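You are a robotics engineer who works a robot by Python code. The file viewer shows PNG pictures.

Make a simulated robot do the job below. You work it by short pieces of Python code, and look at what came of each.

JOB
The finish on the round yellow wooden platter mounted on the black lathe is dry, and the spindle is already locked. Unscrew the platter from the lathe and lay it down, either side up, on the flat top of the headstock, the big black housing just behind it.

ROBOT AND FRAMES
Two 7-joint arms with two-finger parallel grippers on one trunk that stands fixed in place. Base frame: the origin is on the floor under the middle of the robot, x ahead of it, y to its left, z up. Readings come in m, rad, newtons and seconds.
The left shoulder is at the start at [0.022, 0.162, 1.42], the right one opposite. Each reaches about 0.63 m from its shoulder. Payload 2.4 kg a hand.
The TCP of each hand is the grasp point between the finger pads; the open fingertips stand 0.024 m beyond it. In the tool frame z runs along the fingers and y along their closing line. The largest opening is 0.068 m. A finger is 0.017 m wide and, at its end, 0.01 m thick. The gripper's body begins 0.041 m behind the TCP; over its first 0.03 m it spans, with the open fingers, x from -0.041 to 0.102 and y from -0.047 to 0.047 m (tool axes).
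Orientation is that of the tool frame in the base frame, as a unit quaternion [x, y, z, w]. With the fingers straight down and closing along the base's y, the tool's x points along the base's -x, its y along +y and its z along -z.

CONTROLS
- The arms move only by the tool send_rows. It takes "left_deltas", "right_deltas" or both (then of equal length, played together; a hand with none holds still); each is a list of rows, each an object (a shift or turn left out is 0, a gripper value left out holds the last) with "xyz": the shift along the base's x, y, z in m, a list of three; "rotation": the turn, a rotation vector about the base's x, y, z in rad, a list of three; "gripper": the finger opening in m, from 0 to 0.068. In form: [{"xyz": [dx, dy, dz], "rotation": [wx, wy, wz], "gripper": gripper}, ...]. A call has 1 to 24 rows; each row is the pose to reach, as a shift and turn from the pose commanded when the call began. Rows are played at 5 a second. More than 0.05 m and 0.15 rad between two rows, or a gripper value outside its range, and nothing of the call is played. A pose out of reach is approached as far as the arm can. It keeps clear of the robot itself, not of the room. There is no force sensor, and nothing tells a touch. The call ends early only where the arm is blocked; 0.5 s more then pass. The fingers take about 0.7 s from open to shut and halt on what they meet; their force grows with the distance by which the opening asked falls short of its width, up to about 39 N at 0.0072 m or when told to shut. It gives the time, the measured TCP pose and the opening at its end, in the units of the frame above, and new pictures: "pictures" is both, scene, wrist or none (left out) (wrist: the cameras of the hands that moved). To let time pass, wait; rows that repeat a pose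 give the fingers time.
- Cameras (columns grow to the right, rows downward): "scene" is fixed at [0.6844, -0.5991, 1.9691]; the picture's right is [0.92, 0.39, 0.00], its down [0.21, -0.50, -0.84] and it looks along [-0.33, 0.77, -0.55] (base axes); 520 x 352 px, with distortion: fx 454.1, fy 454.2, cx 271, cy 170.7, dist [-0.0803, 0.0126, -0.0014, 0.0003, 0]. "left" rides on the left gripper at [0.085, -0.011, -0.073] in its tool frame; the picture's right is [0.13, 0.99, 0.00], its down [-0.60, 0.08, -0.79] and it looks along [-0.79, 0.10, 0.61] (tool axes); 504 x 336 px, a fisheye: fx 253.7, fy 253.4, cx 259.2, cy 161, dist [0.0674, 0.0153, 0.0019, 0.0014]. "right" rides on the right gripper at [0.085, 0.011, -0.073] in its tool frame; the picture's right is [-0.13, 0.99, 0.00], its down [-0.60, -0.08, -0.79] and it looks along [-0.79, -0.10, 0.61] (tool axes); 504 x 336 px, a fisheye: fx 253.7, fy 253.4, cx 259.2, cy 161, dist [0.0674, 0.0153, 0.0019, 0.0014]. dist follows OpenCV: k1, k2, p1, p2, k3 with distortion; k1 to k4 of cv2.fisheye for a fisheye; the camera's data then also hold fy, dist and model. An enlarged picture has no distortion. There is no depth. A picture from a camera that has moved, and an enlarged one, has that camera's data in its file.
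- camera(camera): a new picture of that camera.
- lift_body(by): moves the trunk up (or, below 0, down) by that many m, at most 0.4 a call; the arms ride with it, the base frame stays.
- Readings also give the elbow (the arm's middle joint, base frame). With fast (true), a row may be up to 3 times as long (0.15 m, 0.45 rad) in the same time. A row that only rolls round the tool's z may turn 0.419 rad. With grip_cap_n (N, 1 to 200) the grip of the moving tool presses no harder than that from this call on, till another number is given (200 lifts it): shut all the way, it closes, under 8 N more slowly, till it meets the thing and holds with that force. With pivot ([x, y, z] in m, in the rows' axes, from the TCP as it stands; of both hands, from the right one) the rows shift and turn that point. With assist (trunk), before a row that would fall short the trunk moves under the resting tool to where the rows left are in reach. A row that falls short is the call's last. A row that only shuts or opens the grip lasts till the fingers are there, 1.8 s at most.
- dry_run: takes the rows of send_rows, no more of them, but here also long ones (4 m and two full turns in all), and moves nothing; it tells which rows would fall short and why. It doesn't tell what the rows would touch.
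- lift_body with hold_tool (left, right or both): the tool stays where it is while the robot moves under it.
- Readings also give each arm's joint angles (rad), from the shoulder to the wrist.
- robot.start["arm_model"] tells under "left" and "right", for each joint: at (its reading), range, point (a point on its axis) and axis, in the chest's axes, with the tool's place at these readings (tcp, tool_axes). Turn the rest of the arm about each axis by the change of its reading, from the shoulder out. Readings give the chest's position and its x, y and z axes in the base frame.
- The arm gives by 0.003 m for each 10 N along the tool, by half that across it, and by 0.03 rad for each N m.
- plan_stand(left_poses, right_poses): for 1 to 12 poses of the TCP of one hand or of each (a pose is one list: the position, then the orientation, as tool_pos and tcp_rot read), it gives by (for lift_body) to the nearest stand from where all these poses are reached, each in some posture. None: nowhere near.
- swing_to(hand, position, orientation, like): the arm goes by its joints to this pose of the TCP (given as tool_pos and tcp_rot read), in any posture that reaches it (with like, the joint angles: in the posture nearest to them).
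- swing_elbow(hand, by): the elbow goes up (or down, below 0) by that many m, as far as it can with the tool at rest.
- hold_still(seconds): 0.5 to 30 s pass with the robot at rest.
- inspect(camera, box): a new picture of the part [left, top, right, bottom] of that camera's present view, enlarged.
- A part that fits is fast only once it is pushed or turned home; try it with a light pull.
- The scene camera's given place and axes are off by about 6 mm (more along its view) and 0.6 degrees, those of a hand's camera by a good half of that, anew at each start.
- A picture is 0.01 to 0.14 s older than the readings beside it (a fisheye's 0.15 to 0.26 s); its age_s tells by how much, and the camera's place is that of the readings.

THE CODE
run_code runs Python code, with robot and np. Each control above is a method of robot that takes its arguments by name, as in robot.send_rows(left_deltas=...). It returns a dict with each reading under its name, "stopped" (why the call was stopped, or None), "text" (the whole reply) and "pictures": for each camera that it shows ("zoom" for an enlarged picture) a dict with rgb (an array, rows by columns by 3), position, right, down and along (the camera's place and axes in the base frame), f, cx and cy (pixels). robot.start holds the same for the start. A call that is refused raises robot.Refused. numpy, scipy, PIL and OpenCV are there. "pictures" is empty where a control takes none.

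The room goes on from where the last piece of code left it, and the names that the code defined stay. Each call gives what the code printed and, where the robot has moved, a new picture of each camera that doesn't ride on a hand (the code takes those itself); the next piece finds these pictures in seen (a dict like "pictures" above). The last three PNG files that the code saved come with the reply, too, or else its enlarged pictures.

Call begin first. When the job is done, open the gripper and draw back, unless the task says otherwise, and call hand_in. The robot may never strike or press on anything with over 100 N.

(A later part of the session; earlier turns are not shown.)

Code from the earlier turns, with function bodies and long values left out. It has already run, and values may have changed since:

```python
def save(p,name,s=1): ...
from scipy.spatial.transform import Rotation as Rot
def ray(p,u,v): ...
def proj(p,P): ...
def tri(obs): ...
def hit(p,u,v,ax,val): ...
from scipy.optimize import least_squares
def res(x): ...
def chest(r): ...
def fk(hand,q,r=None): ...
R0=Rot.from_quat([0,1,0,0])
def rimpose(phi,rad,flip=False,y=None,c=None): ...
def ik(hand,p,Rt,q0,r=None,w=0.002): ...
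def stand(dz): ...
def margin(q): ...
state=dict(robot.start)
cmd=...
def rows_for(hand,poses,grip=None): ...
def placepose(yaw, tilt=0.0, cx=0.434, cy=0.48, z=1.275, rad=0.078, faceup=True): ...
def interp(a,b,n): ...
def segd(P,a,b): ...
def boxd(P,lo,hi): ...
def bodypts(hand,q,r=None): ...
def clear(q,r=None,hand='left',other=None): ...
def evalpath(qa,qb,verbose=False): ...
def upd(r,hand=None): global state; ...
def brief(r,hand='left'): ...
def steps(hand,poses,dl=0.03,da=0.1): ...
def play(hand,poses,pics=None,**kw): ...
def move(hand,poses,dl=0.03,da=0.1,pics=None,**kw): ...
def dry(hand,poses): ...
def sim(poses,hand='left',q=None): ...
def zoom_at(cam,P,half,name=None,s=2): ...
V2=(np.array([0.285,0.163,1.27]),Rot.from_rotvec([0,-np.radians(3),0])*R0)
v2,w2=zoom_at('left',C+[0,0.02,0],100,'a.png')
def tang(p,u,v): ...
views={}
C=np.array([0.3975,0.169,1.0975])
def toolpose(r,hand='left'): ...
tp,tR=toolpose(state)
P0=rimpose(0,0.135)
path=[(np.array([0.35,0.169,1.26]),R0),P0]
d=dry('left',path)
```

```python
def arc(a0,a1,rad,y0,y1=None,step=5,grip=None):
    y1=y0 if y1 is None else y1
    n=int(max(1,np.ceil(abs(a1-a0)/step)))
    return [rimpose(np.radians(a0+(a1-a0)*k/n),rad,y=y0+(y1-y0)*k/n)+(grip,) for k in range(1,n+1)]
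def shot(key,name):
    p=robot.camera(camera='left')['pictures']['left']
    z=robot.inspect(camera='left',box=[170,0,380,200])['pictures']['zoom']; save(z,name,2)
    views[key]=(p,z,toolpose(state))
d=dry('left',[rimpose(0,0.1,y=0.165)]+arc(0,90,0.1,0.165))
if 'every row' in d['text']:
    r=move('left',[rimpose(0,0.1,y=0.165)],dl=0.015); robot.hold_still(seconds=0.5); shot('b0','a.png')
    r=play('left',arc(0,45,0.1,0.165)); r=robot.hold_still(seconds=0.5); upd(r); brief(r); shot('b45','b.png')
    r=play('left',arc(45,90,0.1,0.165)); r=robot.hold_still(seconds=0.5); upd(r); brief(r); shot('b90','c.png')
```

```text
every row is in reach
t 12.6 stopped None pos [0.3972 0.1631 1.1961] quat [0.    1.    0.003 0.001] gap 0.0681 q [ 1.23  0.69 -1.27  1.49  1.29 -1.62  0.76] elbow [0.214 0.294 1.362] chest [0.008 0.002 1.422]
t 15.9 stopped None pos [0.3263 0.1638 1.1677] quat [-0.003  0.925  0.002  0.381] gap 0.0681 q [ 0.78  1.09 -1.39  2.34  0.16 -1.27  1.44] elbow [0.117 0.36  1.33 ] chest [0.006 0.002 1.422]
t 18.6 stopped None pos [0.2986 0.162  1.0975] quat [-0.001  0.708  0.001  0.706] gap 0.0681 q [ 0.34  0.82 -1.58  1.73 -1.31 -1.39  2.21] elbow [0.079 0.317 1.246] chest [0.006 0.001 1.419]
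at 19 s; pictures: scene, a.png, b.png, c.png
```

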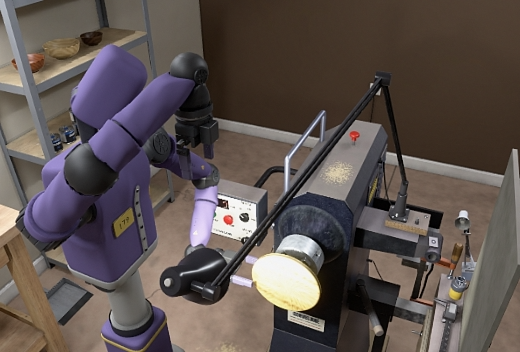

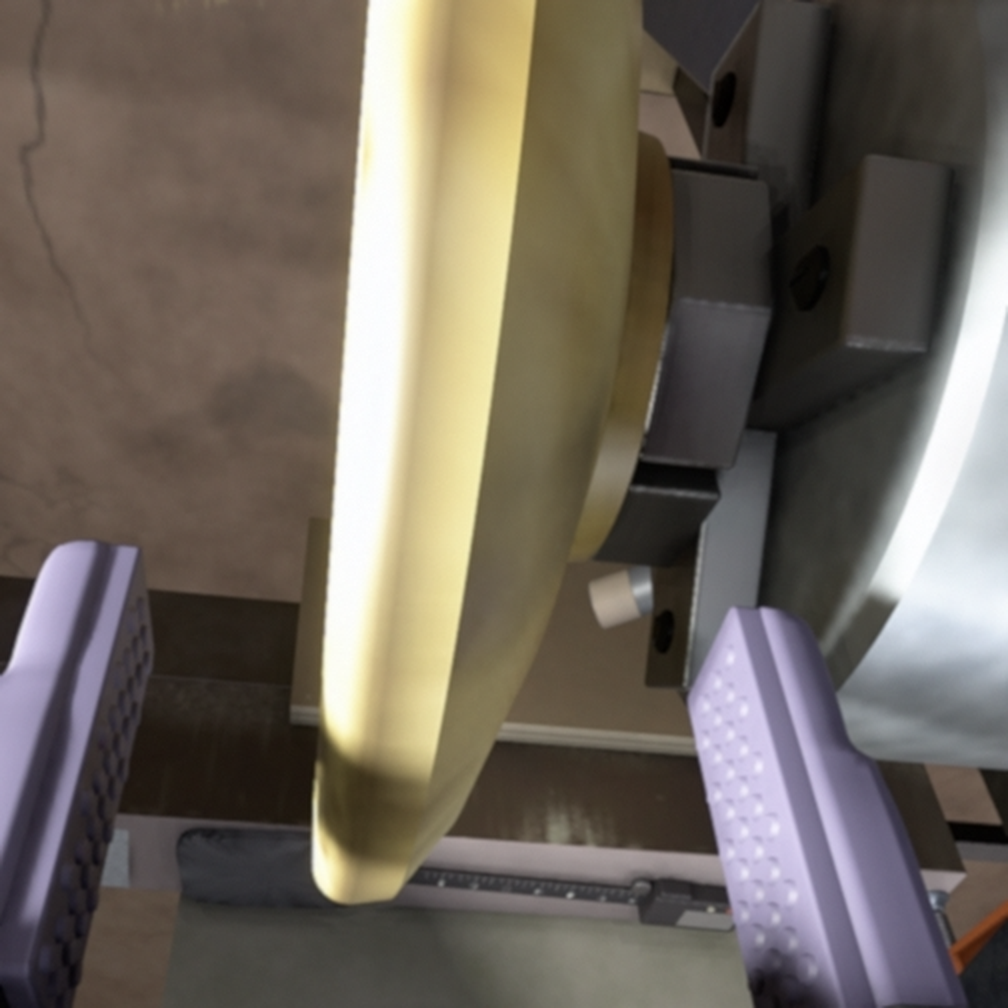

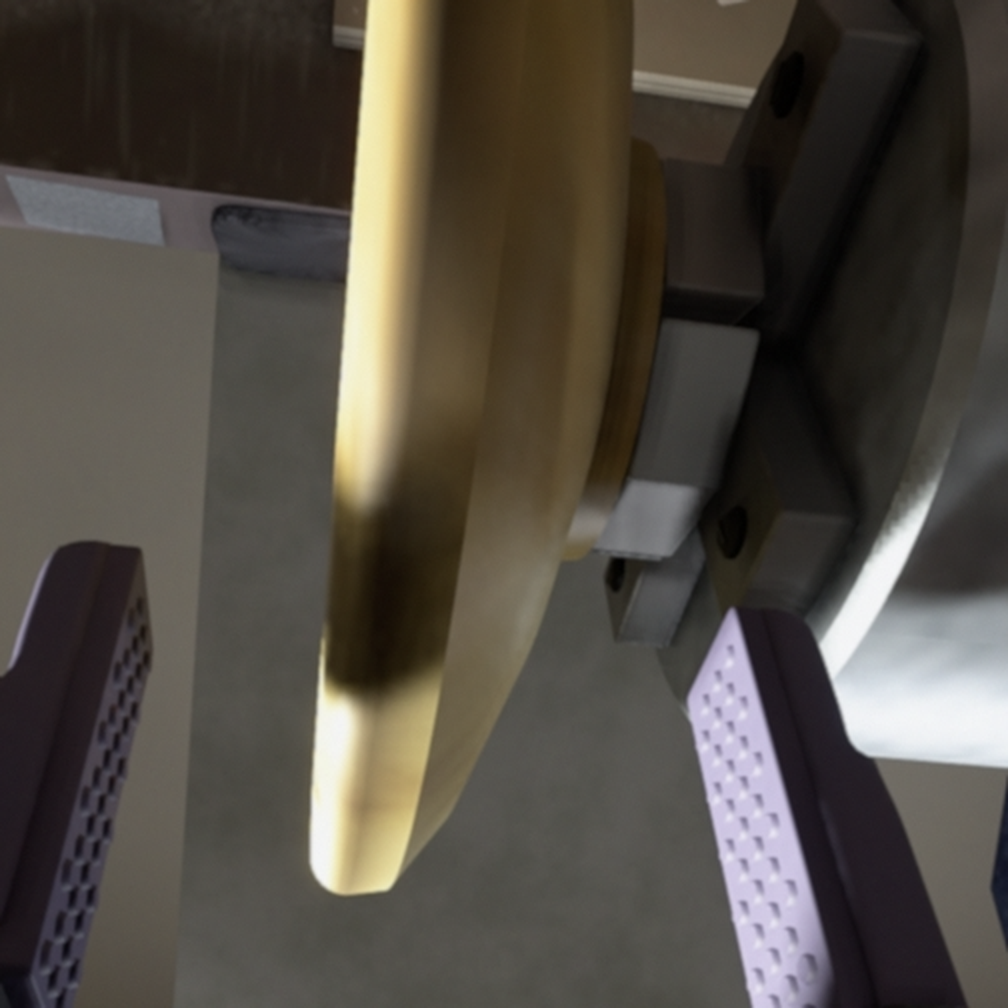

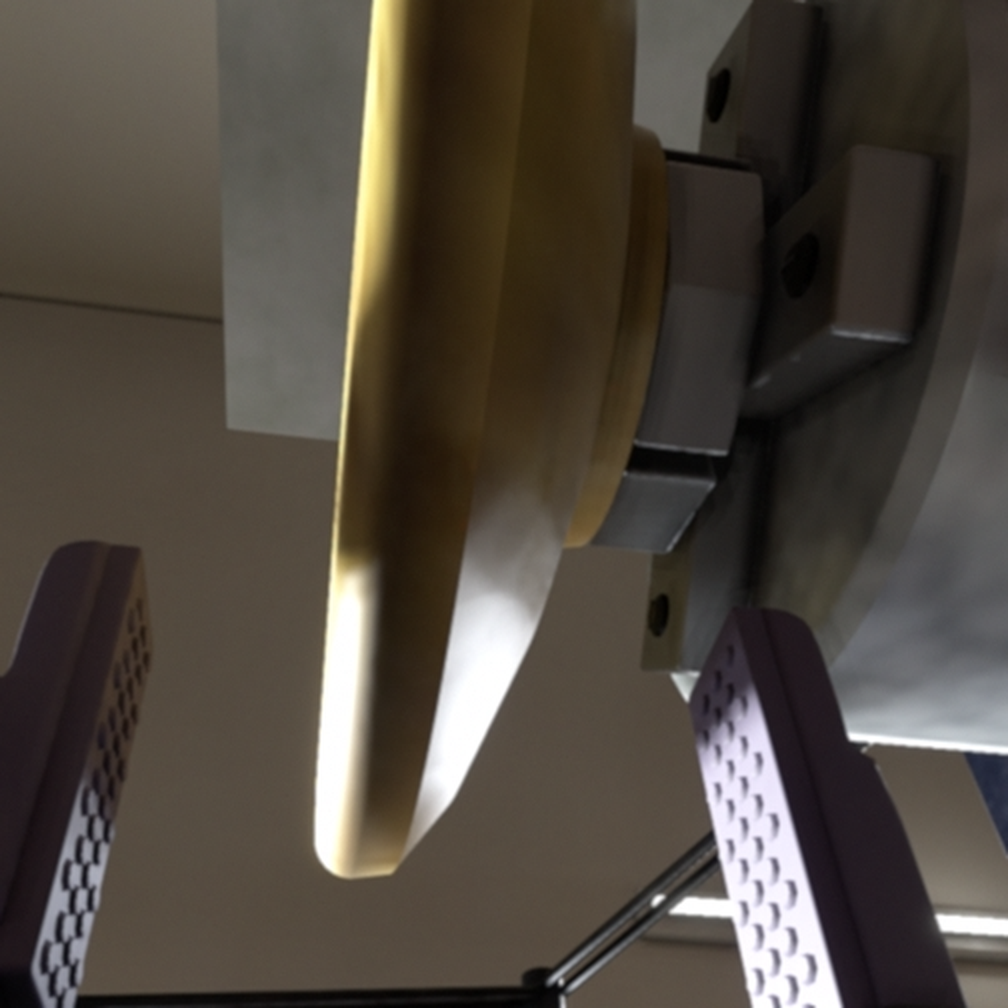

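```python
T=[('b0',355,904,0),('b45',350,894,0),('b90',352,878,0),('a0',265,778,0),('v2',450,123,0),('v2',400,871,0),
   ('b0',648,134,1),('b45',642,140,1),('b90',642,126,1),('b0',583,560,1),('b45',575,559,1),('b90',575,547,1),('a0',497,137,1),('a0',445,503,1),('v2',563,413,1),('v2',540,660,1),
   ('b0',940,762,2),('b45',940,762,2),('b90',940,747,2),('a0',740,675,2),('v2',730,307,2),('v2',700,783,2)]
FING=[('b0',137,546,[0.0085,-0.034,0.024]),('b0',733,607,[0.0085,0.034,0.024]),('b0',153,650,[-0.0085,-0.034,0.024]),('b0',688,698,[-0.0085,0.034,0.024])]
def corr(p,tR,dx):
    q=dict(p); q['position']=np.array(p['position'])+tR.apply(dx[:3]); dR=Rot.from_rotvec(tR.apply(dx[3:6]))
    for k in ('right','down','along'): q[k]=dR.apply(np.array(p[k],float))
    return q
def res(x,fw=1.0):
    c=x[:2]; out=[]
    for k,u,v,i in T:
        p=corr(views[k][1],views[k][2][1],x[5:11]); o,d=ray(p,u/2,v/2); d2=d[[0,2]]; n=np.array([-d2[1],d2[0]])/np.linalg.norm(d2)
        out.append((abs((o[[0,2]]-c)@n)-x[2+i])/0.0005)
    for k,u,v,P in FING:
        tp,tR=views[k][2]; p=corr(views[k][1],tR,x[5:11]); o,d=ray(p,u/2,v/2); W=tp+tR.apply(P)-o; e=W-d*(W@d); out+=list(fw*e/0.001)
    return np.r_[out,x[5:8]/0.003,x[8:11]/0.005]
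for fw in (1,0):
    s=least_squares(res,np.r_[0.3975,1.0975,0.0945,0.033,0.063,np.zeros(6)],args=(fw,),x_scale=0.001)
    print(s.x,np.round(res(s.x,fw),1)); print('sd',np.sqrt(np.diag(np.linalg.inv(s.jac.T@s.jac))))
    if fw==1: cal=s.x[5:11].copy(); fit=s.x.copy()
C=np.array([fit[0],0.169,fit[1]])
for k,u,v in (('b0',314,860),('b45',311,850),('b90',315,840),('b0',396,897),('b45',392,887),('b90',396,873),('b0',447,833),('b0',525,650),('b45',525,650),('b90',535,630),('b0',572,558),('b0',597,553),('v2',376,858),('v2',430,145)):
    print(k,u,v,np.round(tang(corr(views[k][1],views[k][2][1],cal),u/2,v/2)[:2],4))
```

```text
[ 0.4008  1.0987  0.0969  0.0339  0.0653  0.0091 -0.0029  0.0012 -0.0023
 -0.0342  0.0015] [ 0.7  0.8 -0.3  1.1 -0.2 -2.1  0.7 -0.2 -0.5 -0.6  0.4  0.6 -3.1  2.7
  2.2 -2.2 -0.7  0.5 -0.3  1.8  0.6 -2.   0.6  2.7 -0.1  0.8 -2.5 -0.6
  0.3  2.2 -0.2  0.7 -2.6 -0.6  3.  -1.   0.4 -0.5 -6.8  0.3]
sd [0.0002 0.0005 0.0005 0.0002 0.0004 0.0007 0.0008 0.0009 0.0042 0.0022
 0.0039]
[ 0.4007  1.0984  0.0986  0.0346  0.0664  0.0112 -0.0003 -0.0028 -0.0027
 -0.0307  0.0013] [ 1.7  1.5 -0.2  0.7 -1.3 -2.4  1.3  0.2  0.2 -0.7  0.3 -0.  -2.   1.7
  1.4 -2.3 -0.1  1.  -0.3  1.3 -0.1 -1.9 -0.   0.  -0.   0.  -0.  -0.
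 -0.   0.  -0.   0.  -0.  -0.   3.7 -0.1 -0.9 -0.5 -6.1  0.3]
sd [0.0002 0.0006 0.0006 0.0003 0.0004 0.0008 0.003  0.0014 0.0044 0.0025
 0.004 ]
b0 314 860 [0.0904 0.1503]
b45 311 850 [0.0904 0.1499]
b90 315 840 [0.0908 0.1494]
b0 396 897 [0.0957 0.1642]
b45 392 887 [0.0957 0.164 ]
b90 396 873 [0.0954 0.1634]
b0 447 833 [0.0844 0.1728]
b0 525 650 [0.0507 0.1861]
b45 525 650 [0.0516 0.1867]
b90 535 630 [0.05   0.1874]
b0 572 558 [0.0334 0.1937]
b0 597 553 [0.0321 0.1983]
v2 376 858 [0.0927 0.1492]
v2 430 145 [-0.0919  0.149 ]
at 19 s; pictures: none, as the robot has not moved
```

```python
Tb=[('b0',355,904,0),('b45',350,894,0),('b90',352,878,0),('b0',648,134,1),('b45',642,140,1),('b90',642,126,1),('b0',583,560,2),('b45',575,559,2),('b90',575,547,2),('b0',940,762,3),('b45',940,762,3),('b90',940,747,3)]
def resb(x):
    out=[]
    for k,u,v,i in Tb:
        o,d=ray(views[k][1],u/2,v/2); d2=d[[0,2]]; n=np.array([-d2[1],d2[0]])/np.linalg.norm(d2)
        out.append((abs((o[[0,2]]-x[:2])@n)-x[2+i])*1000)
    return np.array(out)
s=least_squares(resb,[0.3975,1.0975,0.0945,0.033,0.033,0.063],x_scale=0.001); print(s.x,np.round(resb(s.x),2))
for k in views:
    tp,tR=views[k][2]; z=views[k][1]; print(k,tp,tR.inv().apply(z['position']-tp),tR.inv().apply(z['along']),z['f'],z['cx'],z['cy'])
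```

```text
[0.4008 1.0996 0.0965 0.0322 0.0344 0.0649] [ 0.16 -0.02 -0.14 -0.12  0.07  0.04 -0.1  -0.07  0.17 -0.12  0.1   0.02]
v2 [0.2861 0.1615 1.2691] [ 0.0862 -0.0114 -0.0723] [-0.7872  0.1006  0.6084] 545.5 241.3 414.8
a0 [0.3972 0.1683 1.2303] [ 0.0857 -0.0114 -0.0736] [-0.7857  0.1045  0.6098] 483.6 171.3 415.7
b0 [0.3972 0.1631 1.1961] [ 0.0844 -0.0107 -0.0738] [-0.785   0.1018  0.6111] 515.4 210.0 405.3
b45 [0.3263 0.1638 1.1677] [ 0.0851 -0.0108 -0.0722] [-0.7864  0.0988  0.6097] 515.4 210.0 405.3
b90 [0.2986 0.162  1.0975] [ 0.0864 -0.0108 -0.0731] [-0.7859  0.1044  0.6095] 515.4 210.0 405.3
at 19 s; pictures: none, as the robot has not moved
```

```python
# my book-keeping of the commanded pose was seeded from a noisy reading: put it right
dRc=Rot.from_quat([0.001,0.966,-0.002,0.26]).inv()*(Rot.from_rotvec([0,-np.radians(30),0])*R0)
cmd['left']=(cmd['left'][0]+[0.0003,-0.0012,-0.0009],cmd['left'][1]*dRc)
C=np.array([0.4008,0.168,1.0996]); RG=0.074; YG=0.168
path=arc(90,0,0.1,0.165,YG,step=6,grip=0.068)+[rimpose(0,0.1,y=YG)+(0.052,)]*2+[rimpose(0,r_,y=YG)+(0.052,) for r_ in (0.092,0.084,0.078,RG,RG)]
d=dry('left',path)
if 'every row' in d['text']:
    r=play('left',path); r=robot.hold_still(seconds=0.5); upd(r); brief(r); shot('g0','a.png'); save(views['g0'][0],'l.png',2)
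    z=robot.inspect(camera='scene',box=[235,200,345,315])['pictures']['zoom']; save(z,'b.png',2)
```

```text
every row is in reach
t 24.2 stopped None pos [0.402  0.1678 1.1735] quat [-0.001  1.    -0.001  0.   ] gap 0.052 q [ 1.2   0.68 -1.29  1.43  1.27 -1.56  0.72] elbow [0.213 0.293 1.353] chest [0.008 0.003 1.42 ]
at 24 s; pictures: scene, a.png, l.png, b.png
```

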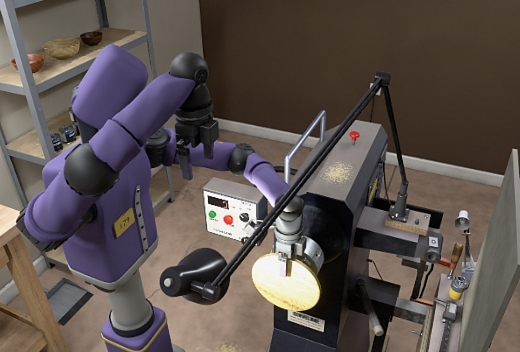

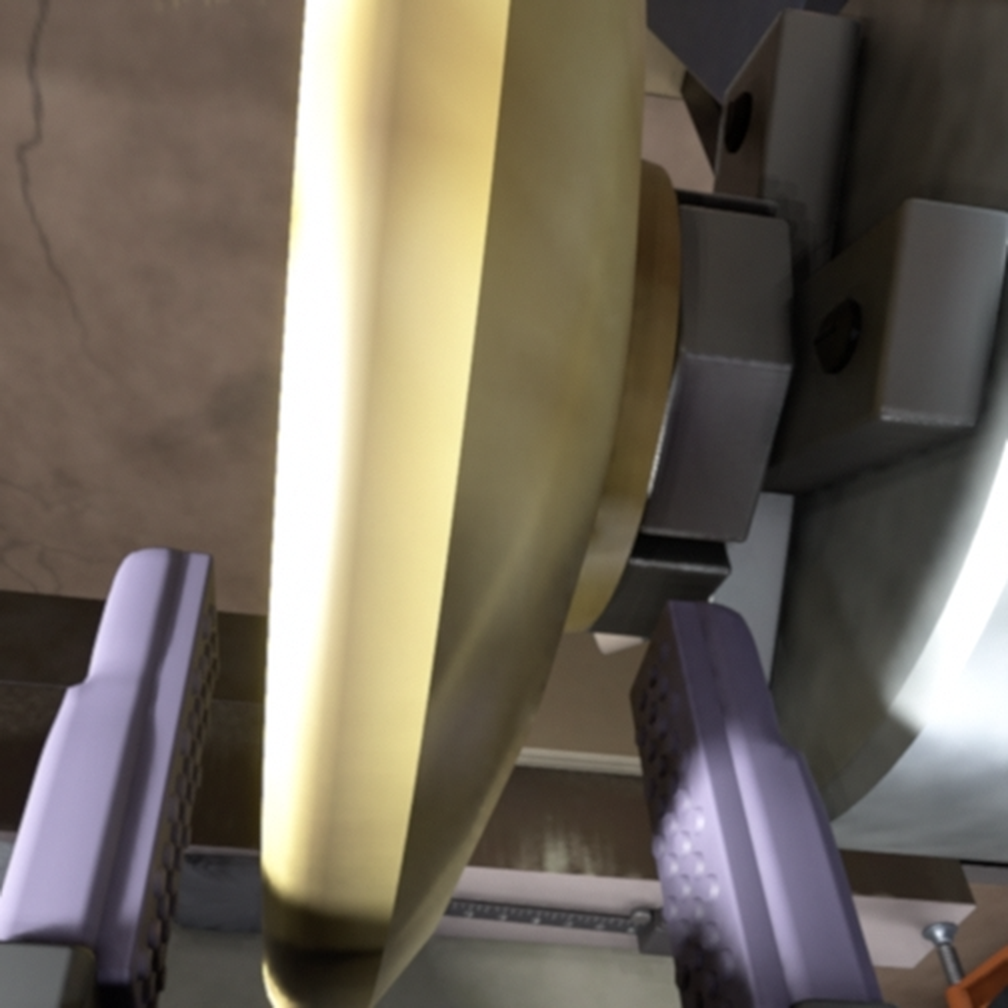

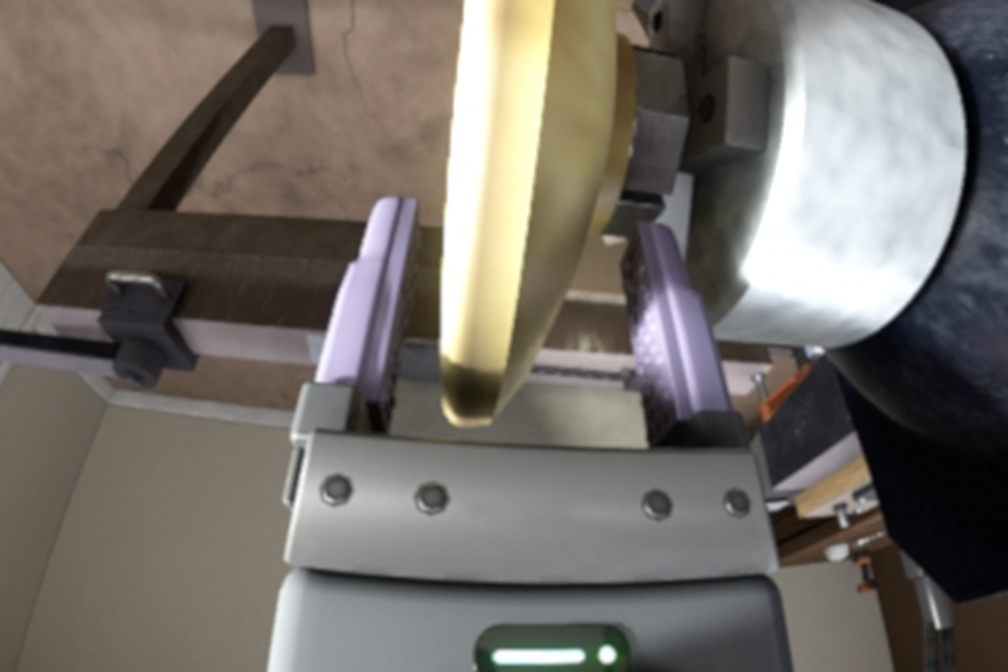

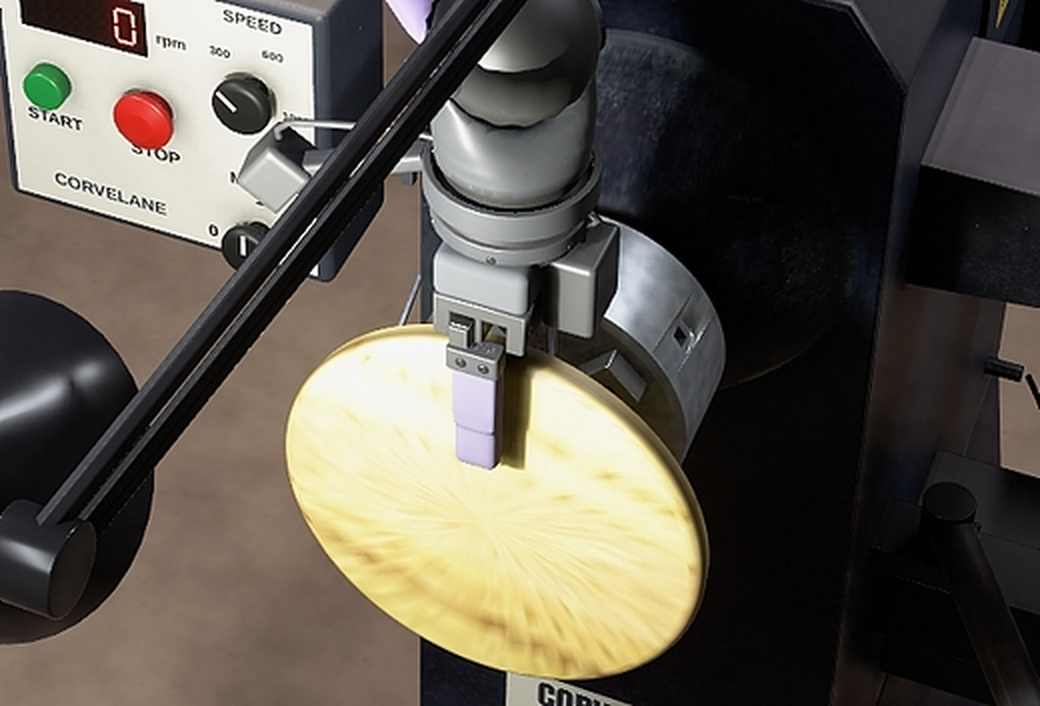

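```python
YG=0.167
def err(r=None):
    r=r or state; tp,tR=toolpose(r); e=tp-cmd['left'][0]; er=(tR*cmd['left'][1].inv()).as_rotvec()
    print('  err mm',np.round(e*1000,1),'rot deg',np.round(np.degrees(er),2),'gap',r['left_finger_gap'],'t',r['time'],'q',np.round(r['left_joint angles'],3)); return e,er
g=rimpose(0,RG,y=YG)
r=play('left',[g+(0.052,)]*2); err()
r=play('left',[g+(0.0,)]*3,grip_cap_n=10); err()
r=play('left',[g+(0.0,)]*4,grip_cap_n=200); err(); print(r['text'])
shot('g1','a.png')
```

```text
err mm [ 1.5 -0.5 -1.6] rot deg [-0.11  0.    0.11] gap 0.052 t 25.0 q [ 1.196  0.674 -1.292  1.435  1.269 -1.557  0.724]
  err mm [ 1.5 -0.8 -1.5] rot deg [0.11 0.11 0.23] gap 0.0334 t 27.1 q [ 1.197  0.667 -1.293  1.424  1.267 -1.564  0.721]
  err mm [ 1.2 -0.5  0.2] rot deg [0.8  0.11 0.11] gap 0.0328 t 28.0 q [ 1.201  0.667 -1.297  1.429  1.264 -1.569  0.724]
time: 28.0
left_tool_pos: [0.402, 0.1665, 1.1738]
left_tcp_rot: [-0.001, 1.0, 0.007, -0.001]
left_finger_gap: 0.0328
left_joint angles: [1.201, 0.667, -1.297, 1.429, 1.264, -1.569, 0.724]
left_elbow: [0.2127, 0.2894, 1.3514]
right_tool_pos: [0.2771, 0.0039, 1.5341]
right_tcp_rot: [0.0, 1.0, 0.0, -0.001]
right_finger_gap: 0.068
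right_joint angles: [2.365, 0.15, -1.466, 1.189, -0.874, 2.011, -1.897]
right_elbow: [0.1913, -0.1708, 1.5913]
left joints allow a turn about the tool's z of: [3.665, -2.618]
trunk travel left (down, up): [-0.633, 0.217]
chest position: [0.0082, 0.0005, 1.4208]
chest axes: [[0.9999, -0.0002, -0.0118], [0.0002, 1.0, -0.0005], [0.0118, 0.0005, 0.9999]]
at 28 s; pictures: scene, a.png
```

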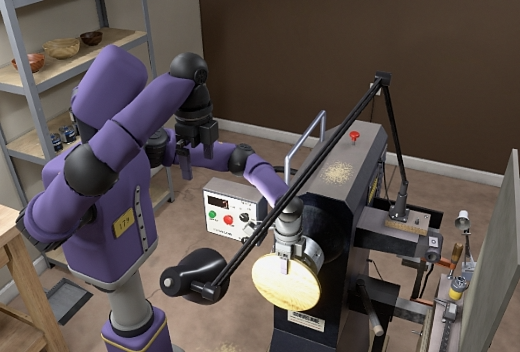

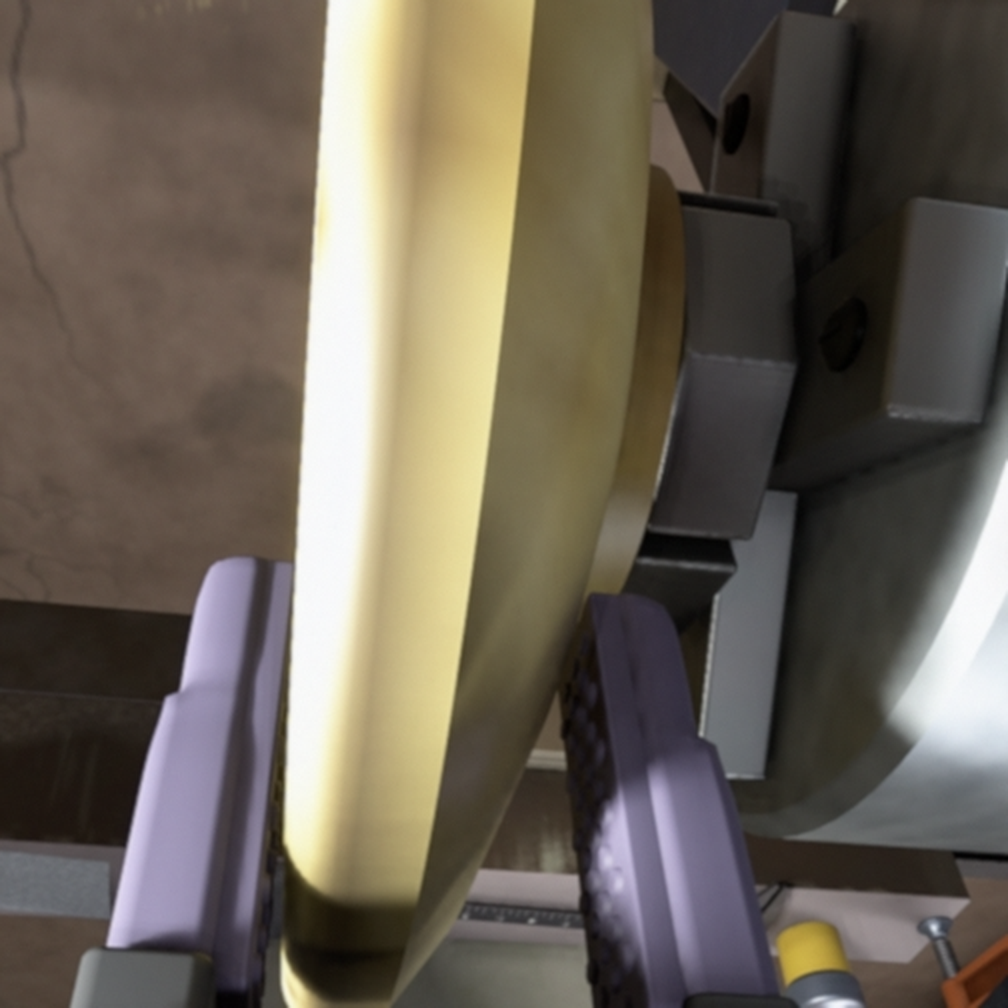

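```python
def face(name=None):
    z=robot.inspect(camera='scene',box=[240,225,335,315])['pictures']['zoom']
    if name: save(z,name,2)
    return z
f0=face('b.png')
for a0,a1 in ((0,4),(4,8),(8,15)):
    r=play('left',arc(a0,a1,RG,YG,step=1.5,grip=0.0)); err()
f1=face('c.png'); shot('g2','a.png')
```

```text
err mm [2.6 0.1 1.3] rot deg [1.13 0.22 0.38] gap 0.0328 t 29.0 q [ 1.18   0.723 -1.295  1.557  1.206 -1.532  0.801]
  err mm [ 6.6 -0.7  1.4] rot deg [ 1.02 -0.72  0.19] gap 0.0328 t 29.9 q [ 1.152  0.782 -1.293  1.682  1.136 -1.482  0.866]
  err mm [ 6.2 -1.   2.4] rot deg [ 1.11 -0.87  0.38] gap 0.0327 t 31.2 q [ 1.101  0.859 -1.297  1.852  1.004 -1.417  0.977]
at 31 s; pictures: scene, b.png, c.png, a.png
```

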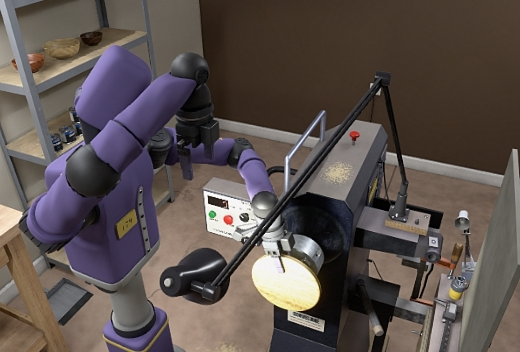

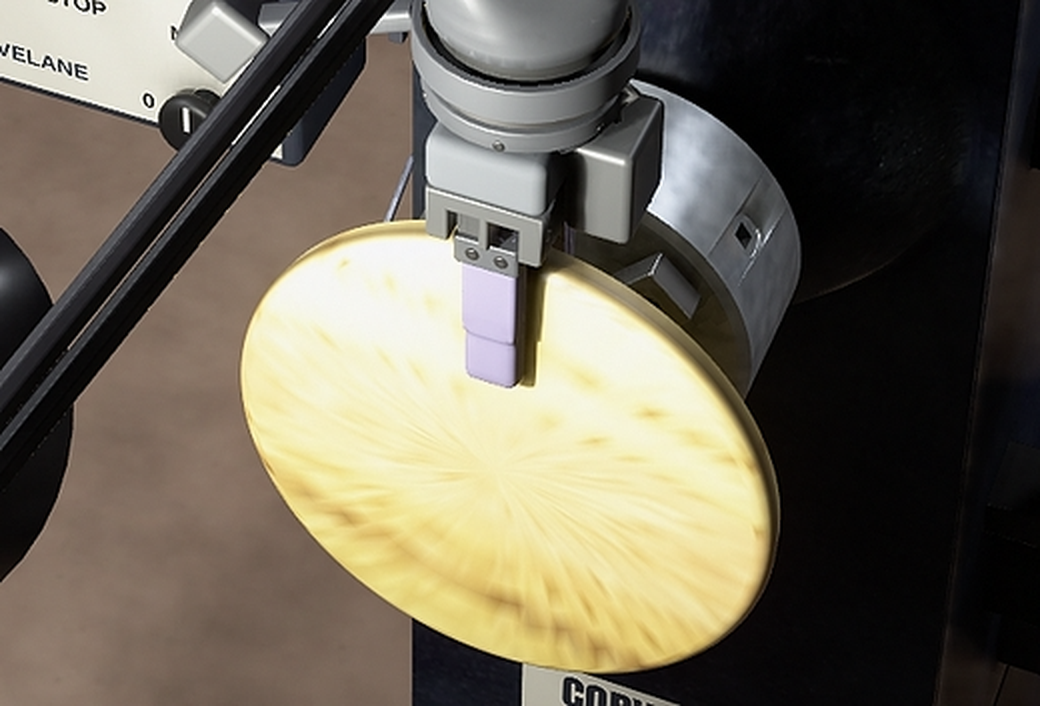

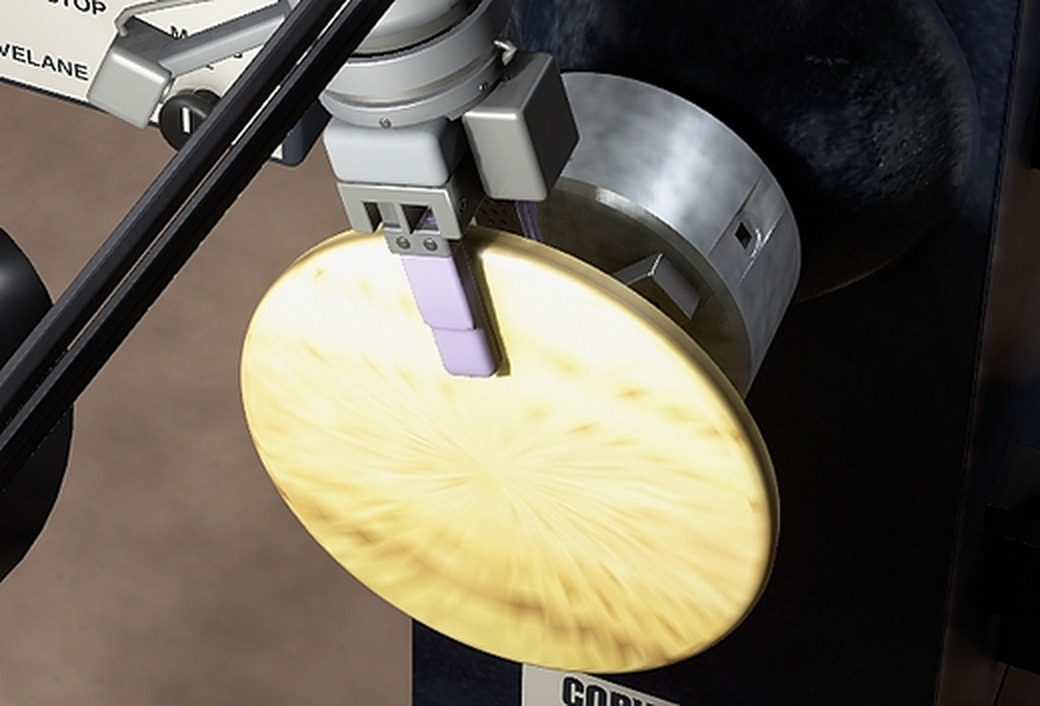

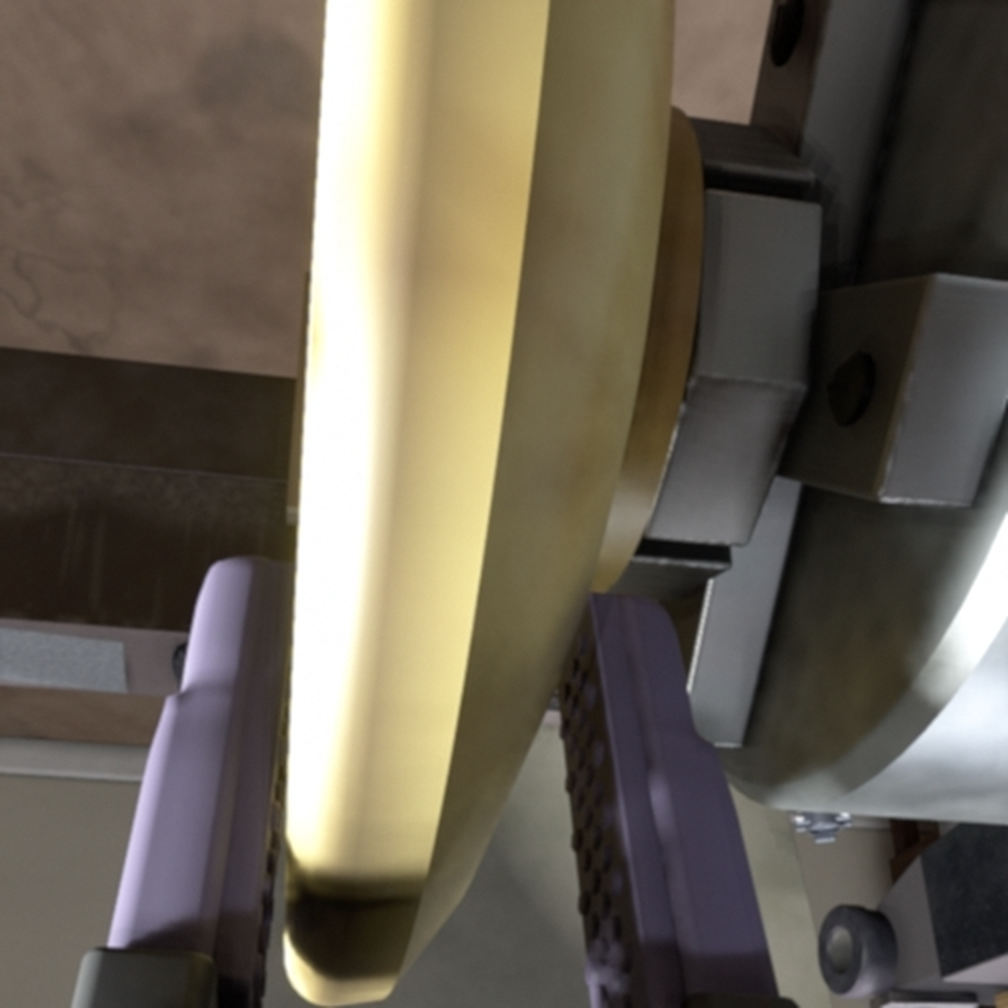

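```python
def errl():
    tp,tR=toolpose(state); cR=cmd['left'][1]; e=cR.inv().apply(tp-cmd['left'][0]); er=cR.inv().apply((tR*cR.inv()).as_rotvec())
    print('  tool err mm',np.round(e*1000,1),'rot deg',np.round(np.degrees(er),2),'gap',state['left_finger_gap'],'t',state['time']); return e,er
errl()
for a0,a1 in ((15,22),(22,30),(30,40)):
    r=play('left',arc(a0,a1,RG,YG,step=1.5,grip=0.0)); e,er=errl()
    if abs(e[0])>0.009: break
print(a1)
f1=face('c.png'); shot('g2','a.png')
```

```text
tool err mm [-6.6 -1.  -0.7] rot deg [-1.17 -0.87 -0.08] gap 0.0327 t 31.2
  tool err mm [-5.6 -1.  -0.9] rot deg [-1.03 -0.96  0.08] gap 0.0327 t 32.4
  tool err mm [-2.8 -1.4 -1.8] rot deg [-1.06 -0.85  0.05] gap 0.0324 t 34.0
  tool err mm [-1.3 -1.1 -1.7] rot deg [-1.05 -0.6   0.14] gap 0.0325 t 35.9
40
at 36 s; pictures: scene, c.png, a.png
```

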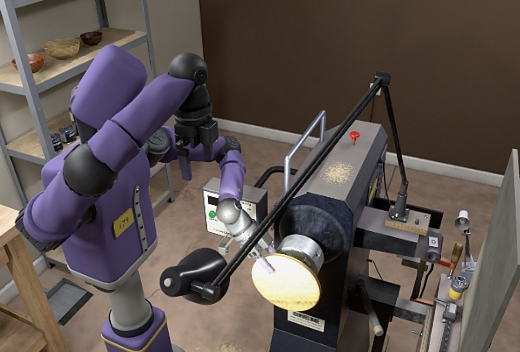

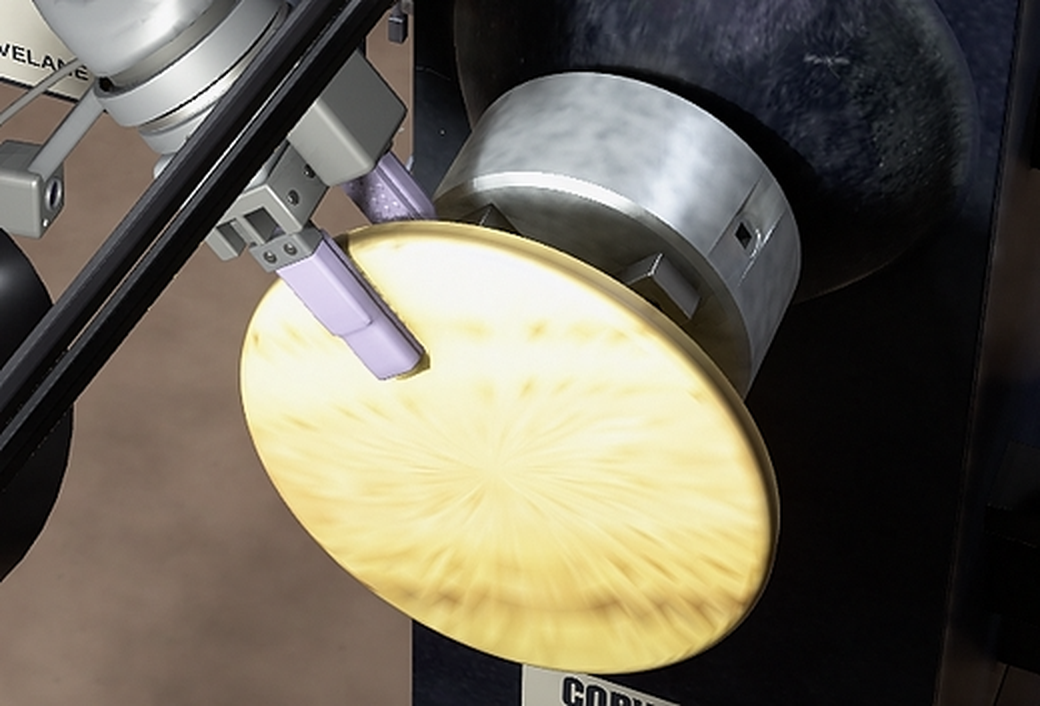

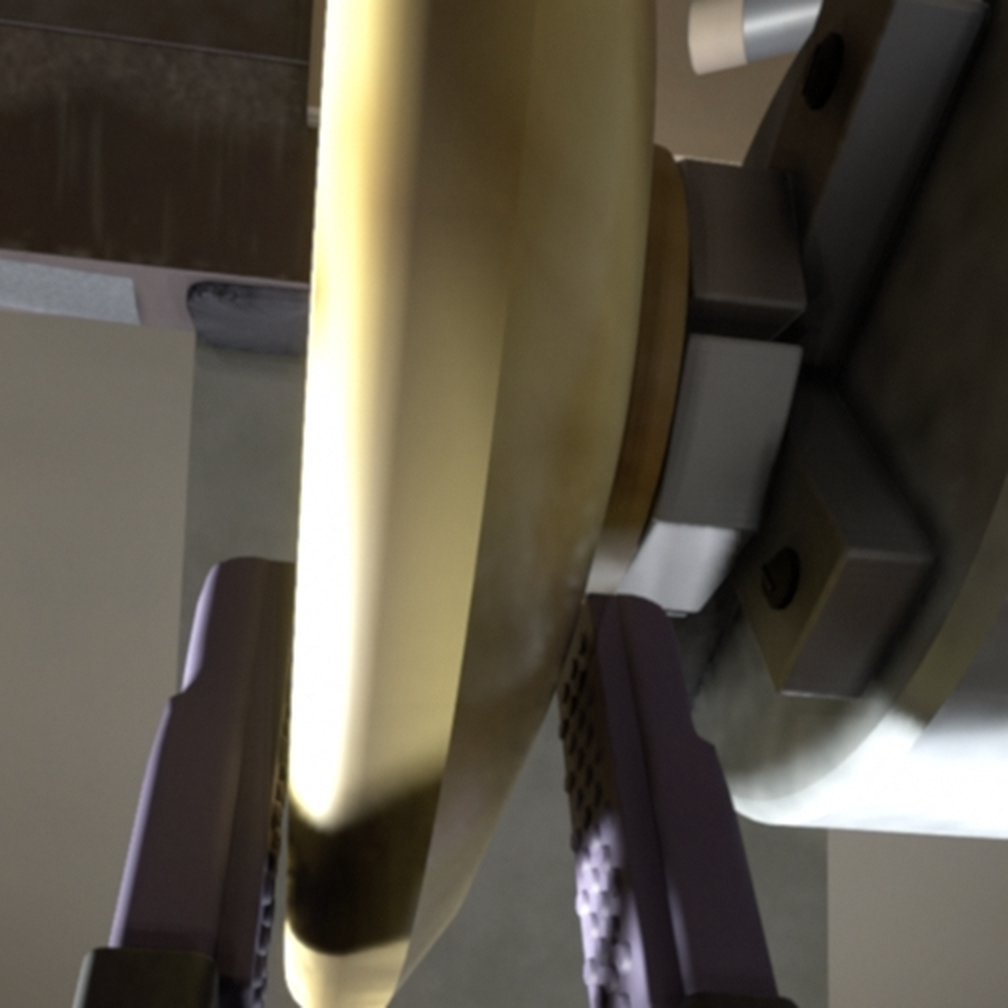

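```python
r=play('left',arc(40,90,RG,YG-0.0005,YG-0.0012,step=3,grip=0.0)); e0,_=errl(); YG-=0.0012
shot('s1','a.png')
def pulltest(a,d=0.003):
    g=rimpose(np.radians(a),RG,y=YG)
    e0=toolpose(state)[0][1]
    play('left',[rimpose(np.radians(a),RG,y=YG-d*k)+(0.0,) for k in (0.5,1,1)]); errl(); e1=toolpose(state)[0][1]
    shot('pull','b.png')
    play('left',[g+(0.0,)]*2); errl()
    print('  pull: moved %.1f of %.1f mm'%((e0-e1)*1000,d*1000)); return (e0-e1)/d
pulltest(90)
```

```text
tool err mm [-1.5  0.  -0.8] rot deg [-1.05 -0.32  0.08] gap 0.0326 t 39.6
  tool err mm [-1.4  3.  -0.9] rot deg [-1.13 -0.32 -0.  ] gap 0.0326 t 40.2
  tool err mm [-1.4  0.  -0.9] rot deg [-1.13 -0.16 -0.  ] gap 0.0326 t 40.7
  pull: moved 0.0 of 3.0 mm
at 41 s; pictures: scene, a.png, b.png
```

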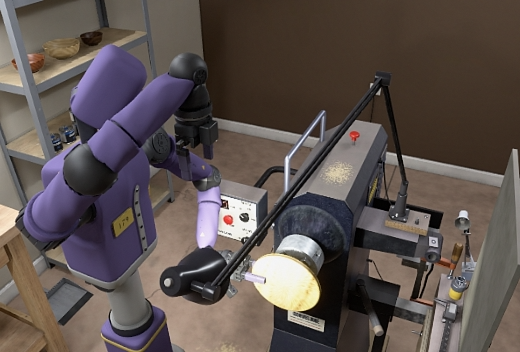

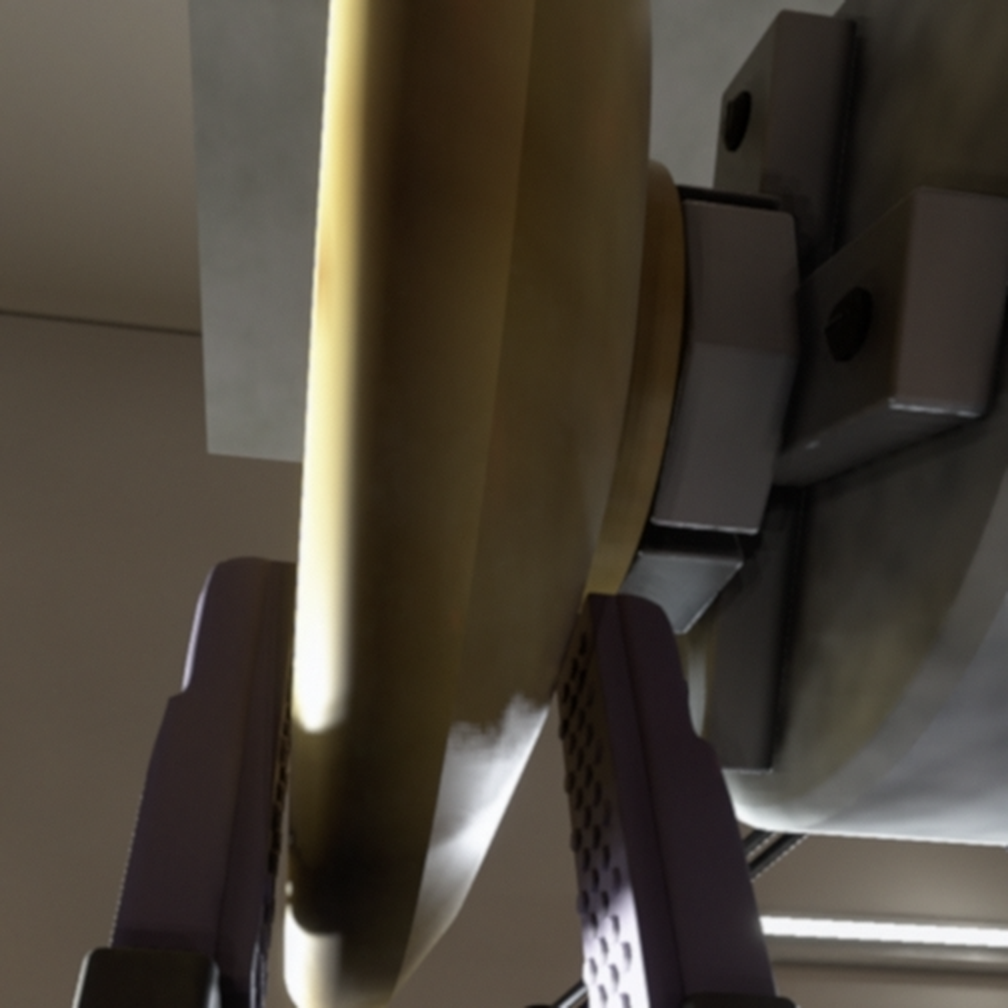

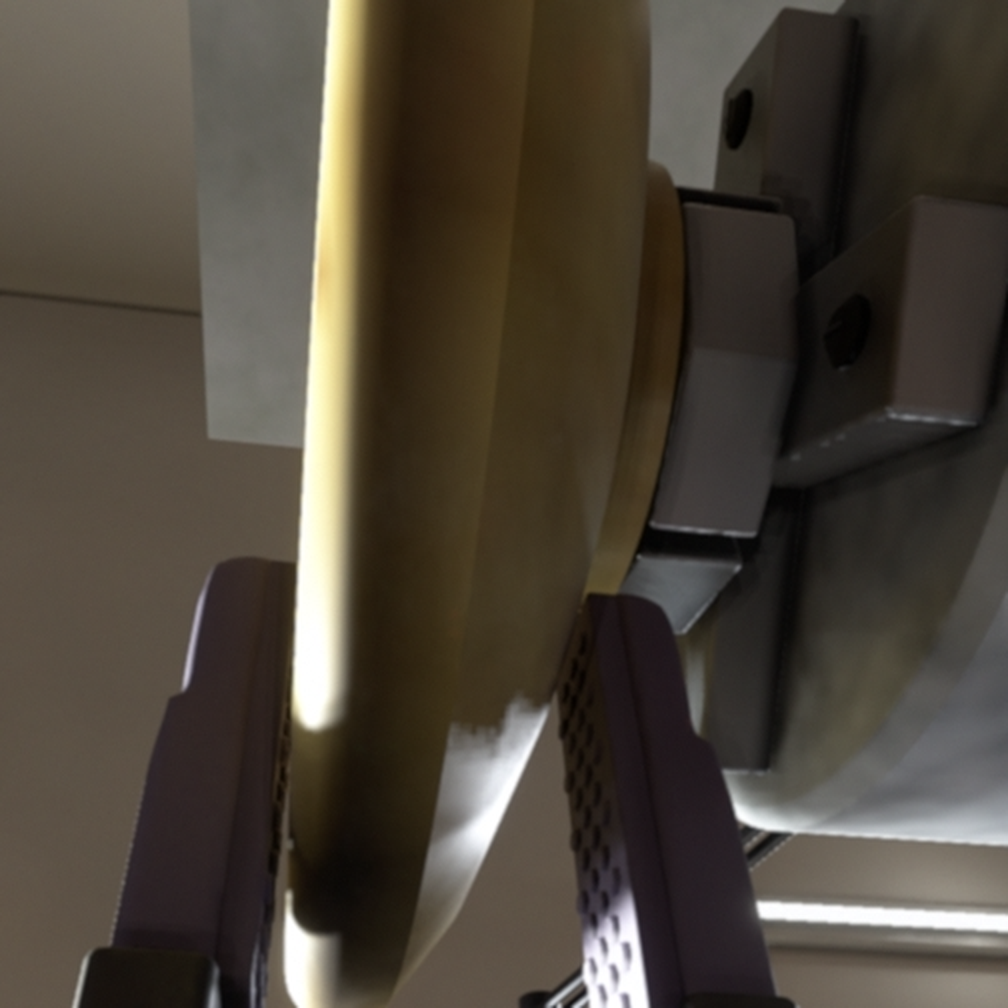

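```python
phi=90; total=85; PITCH=0.004; log=[]
def pulltest(a,d=0.003):
    g=rimpose(np.radians(a),RG,y=YG)
    e0=toolpose(state)[0][1]
    play('left',[rimpose(np.radians(a),RG,y=YG-d*k)+(0.0,) for k in (0.5,1,1,1)]); e1=toolpose(state)[0][1]
    fr=(e0-e1)/d
    print('  pull: moved %.1f of %.1f mm'%((e0-e1)*1000,d*1000))
    if fr<0.4: play('left',[g+(0.0,)]*2)
    return fr
def stroke(a0=-5,a1=75):
    global phi,YG,total
    g=rimpose(np.radians(phi),RG,y=YG)
    r=play('left',[g+(0.05,)]*3)
    if r['stopped'] or abs(r['left_finger_gap']-0.05)>0.003: print('open failed',r['text']); return 'bad'
    r=play('left',arc(phi,a0,RG,YG,step=6,grip=0.05)+[rimpose(np.radians(a0),RG,y=YG)+(0.05,)])
    if r['stopped']: return 'bad'
    phi=a0; g=rimpose(np.radians(phi),RG,y=YG)
    r=play('left',[g+(0.0,)]*4); errl()
    if not 0.029<r['left_finger_gap']<0.036: print('odd gap'); return 'bad'
    dy=PITCH*(a1-a0)/360
    r=play('left',arc(a0,a1,RG,YG,YG-dy,step=3.5,grip=0.0)); e,er=errl()
    if r['stopped']: return 'bad'
    phi=a1; YG-=dy; total+=a1-a0
    y=toolpose(state)[0][1]; log.append((total,y)); print('  total',total,'y',y)
    fr=pulltest(phi)
    if fr>=0.4: return 'free'
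    YG=0.5*YG+0.5*(y+0.0003)
    return 'on'
for i in range(2):
    st=stroke(); print(st)
    if st!='on': break
shot('s','a.png'); face('b.png')
```

```text
tool err mm [-0.3 -0.4 -0.6] rot deg [-1.04  0.39  0.18] gap 0.0329 t 47.4
  tool err mm [-1.2 -0.8 -0.9] rot deg [-1.1  -0.62  0.26] gap 0.0328 t 52.5
  total 165 y 0.1641
  pull: moved 0.1 of 3.0 mm
on
  tool err mm [ 0.3  0.1 -0.4] rot deg [-1.02 -0.07 -0.27] gap 0.0324 t 60.1
  tool err mm [-1.3  0.1 -0.6] rot deg [-0.94 -0.62 -0.29] gap 0.0324 t 65.0
  total 245 y 0.1639
  pull: moved 0.1 of 3.0 mm
on
at 67 s; pictures: scene, a.png, b.png
```

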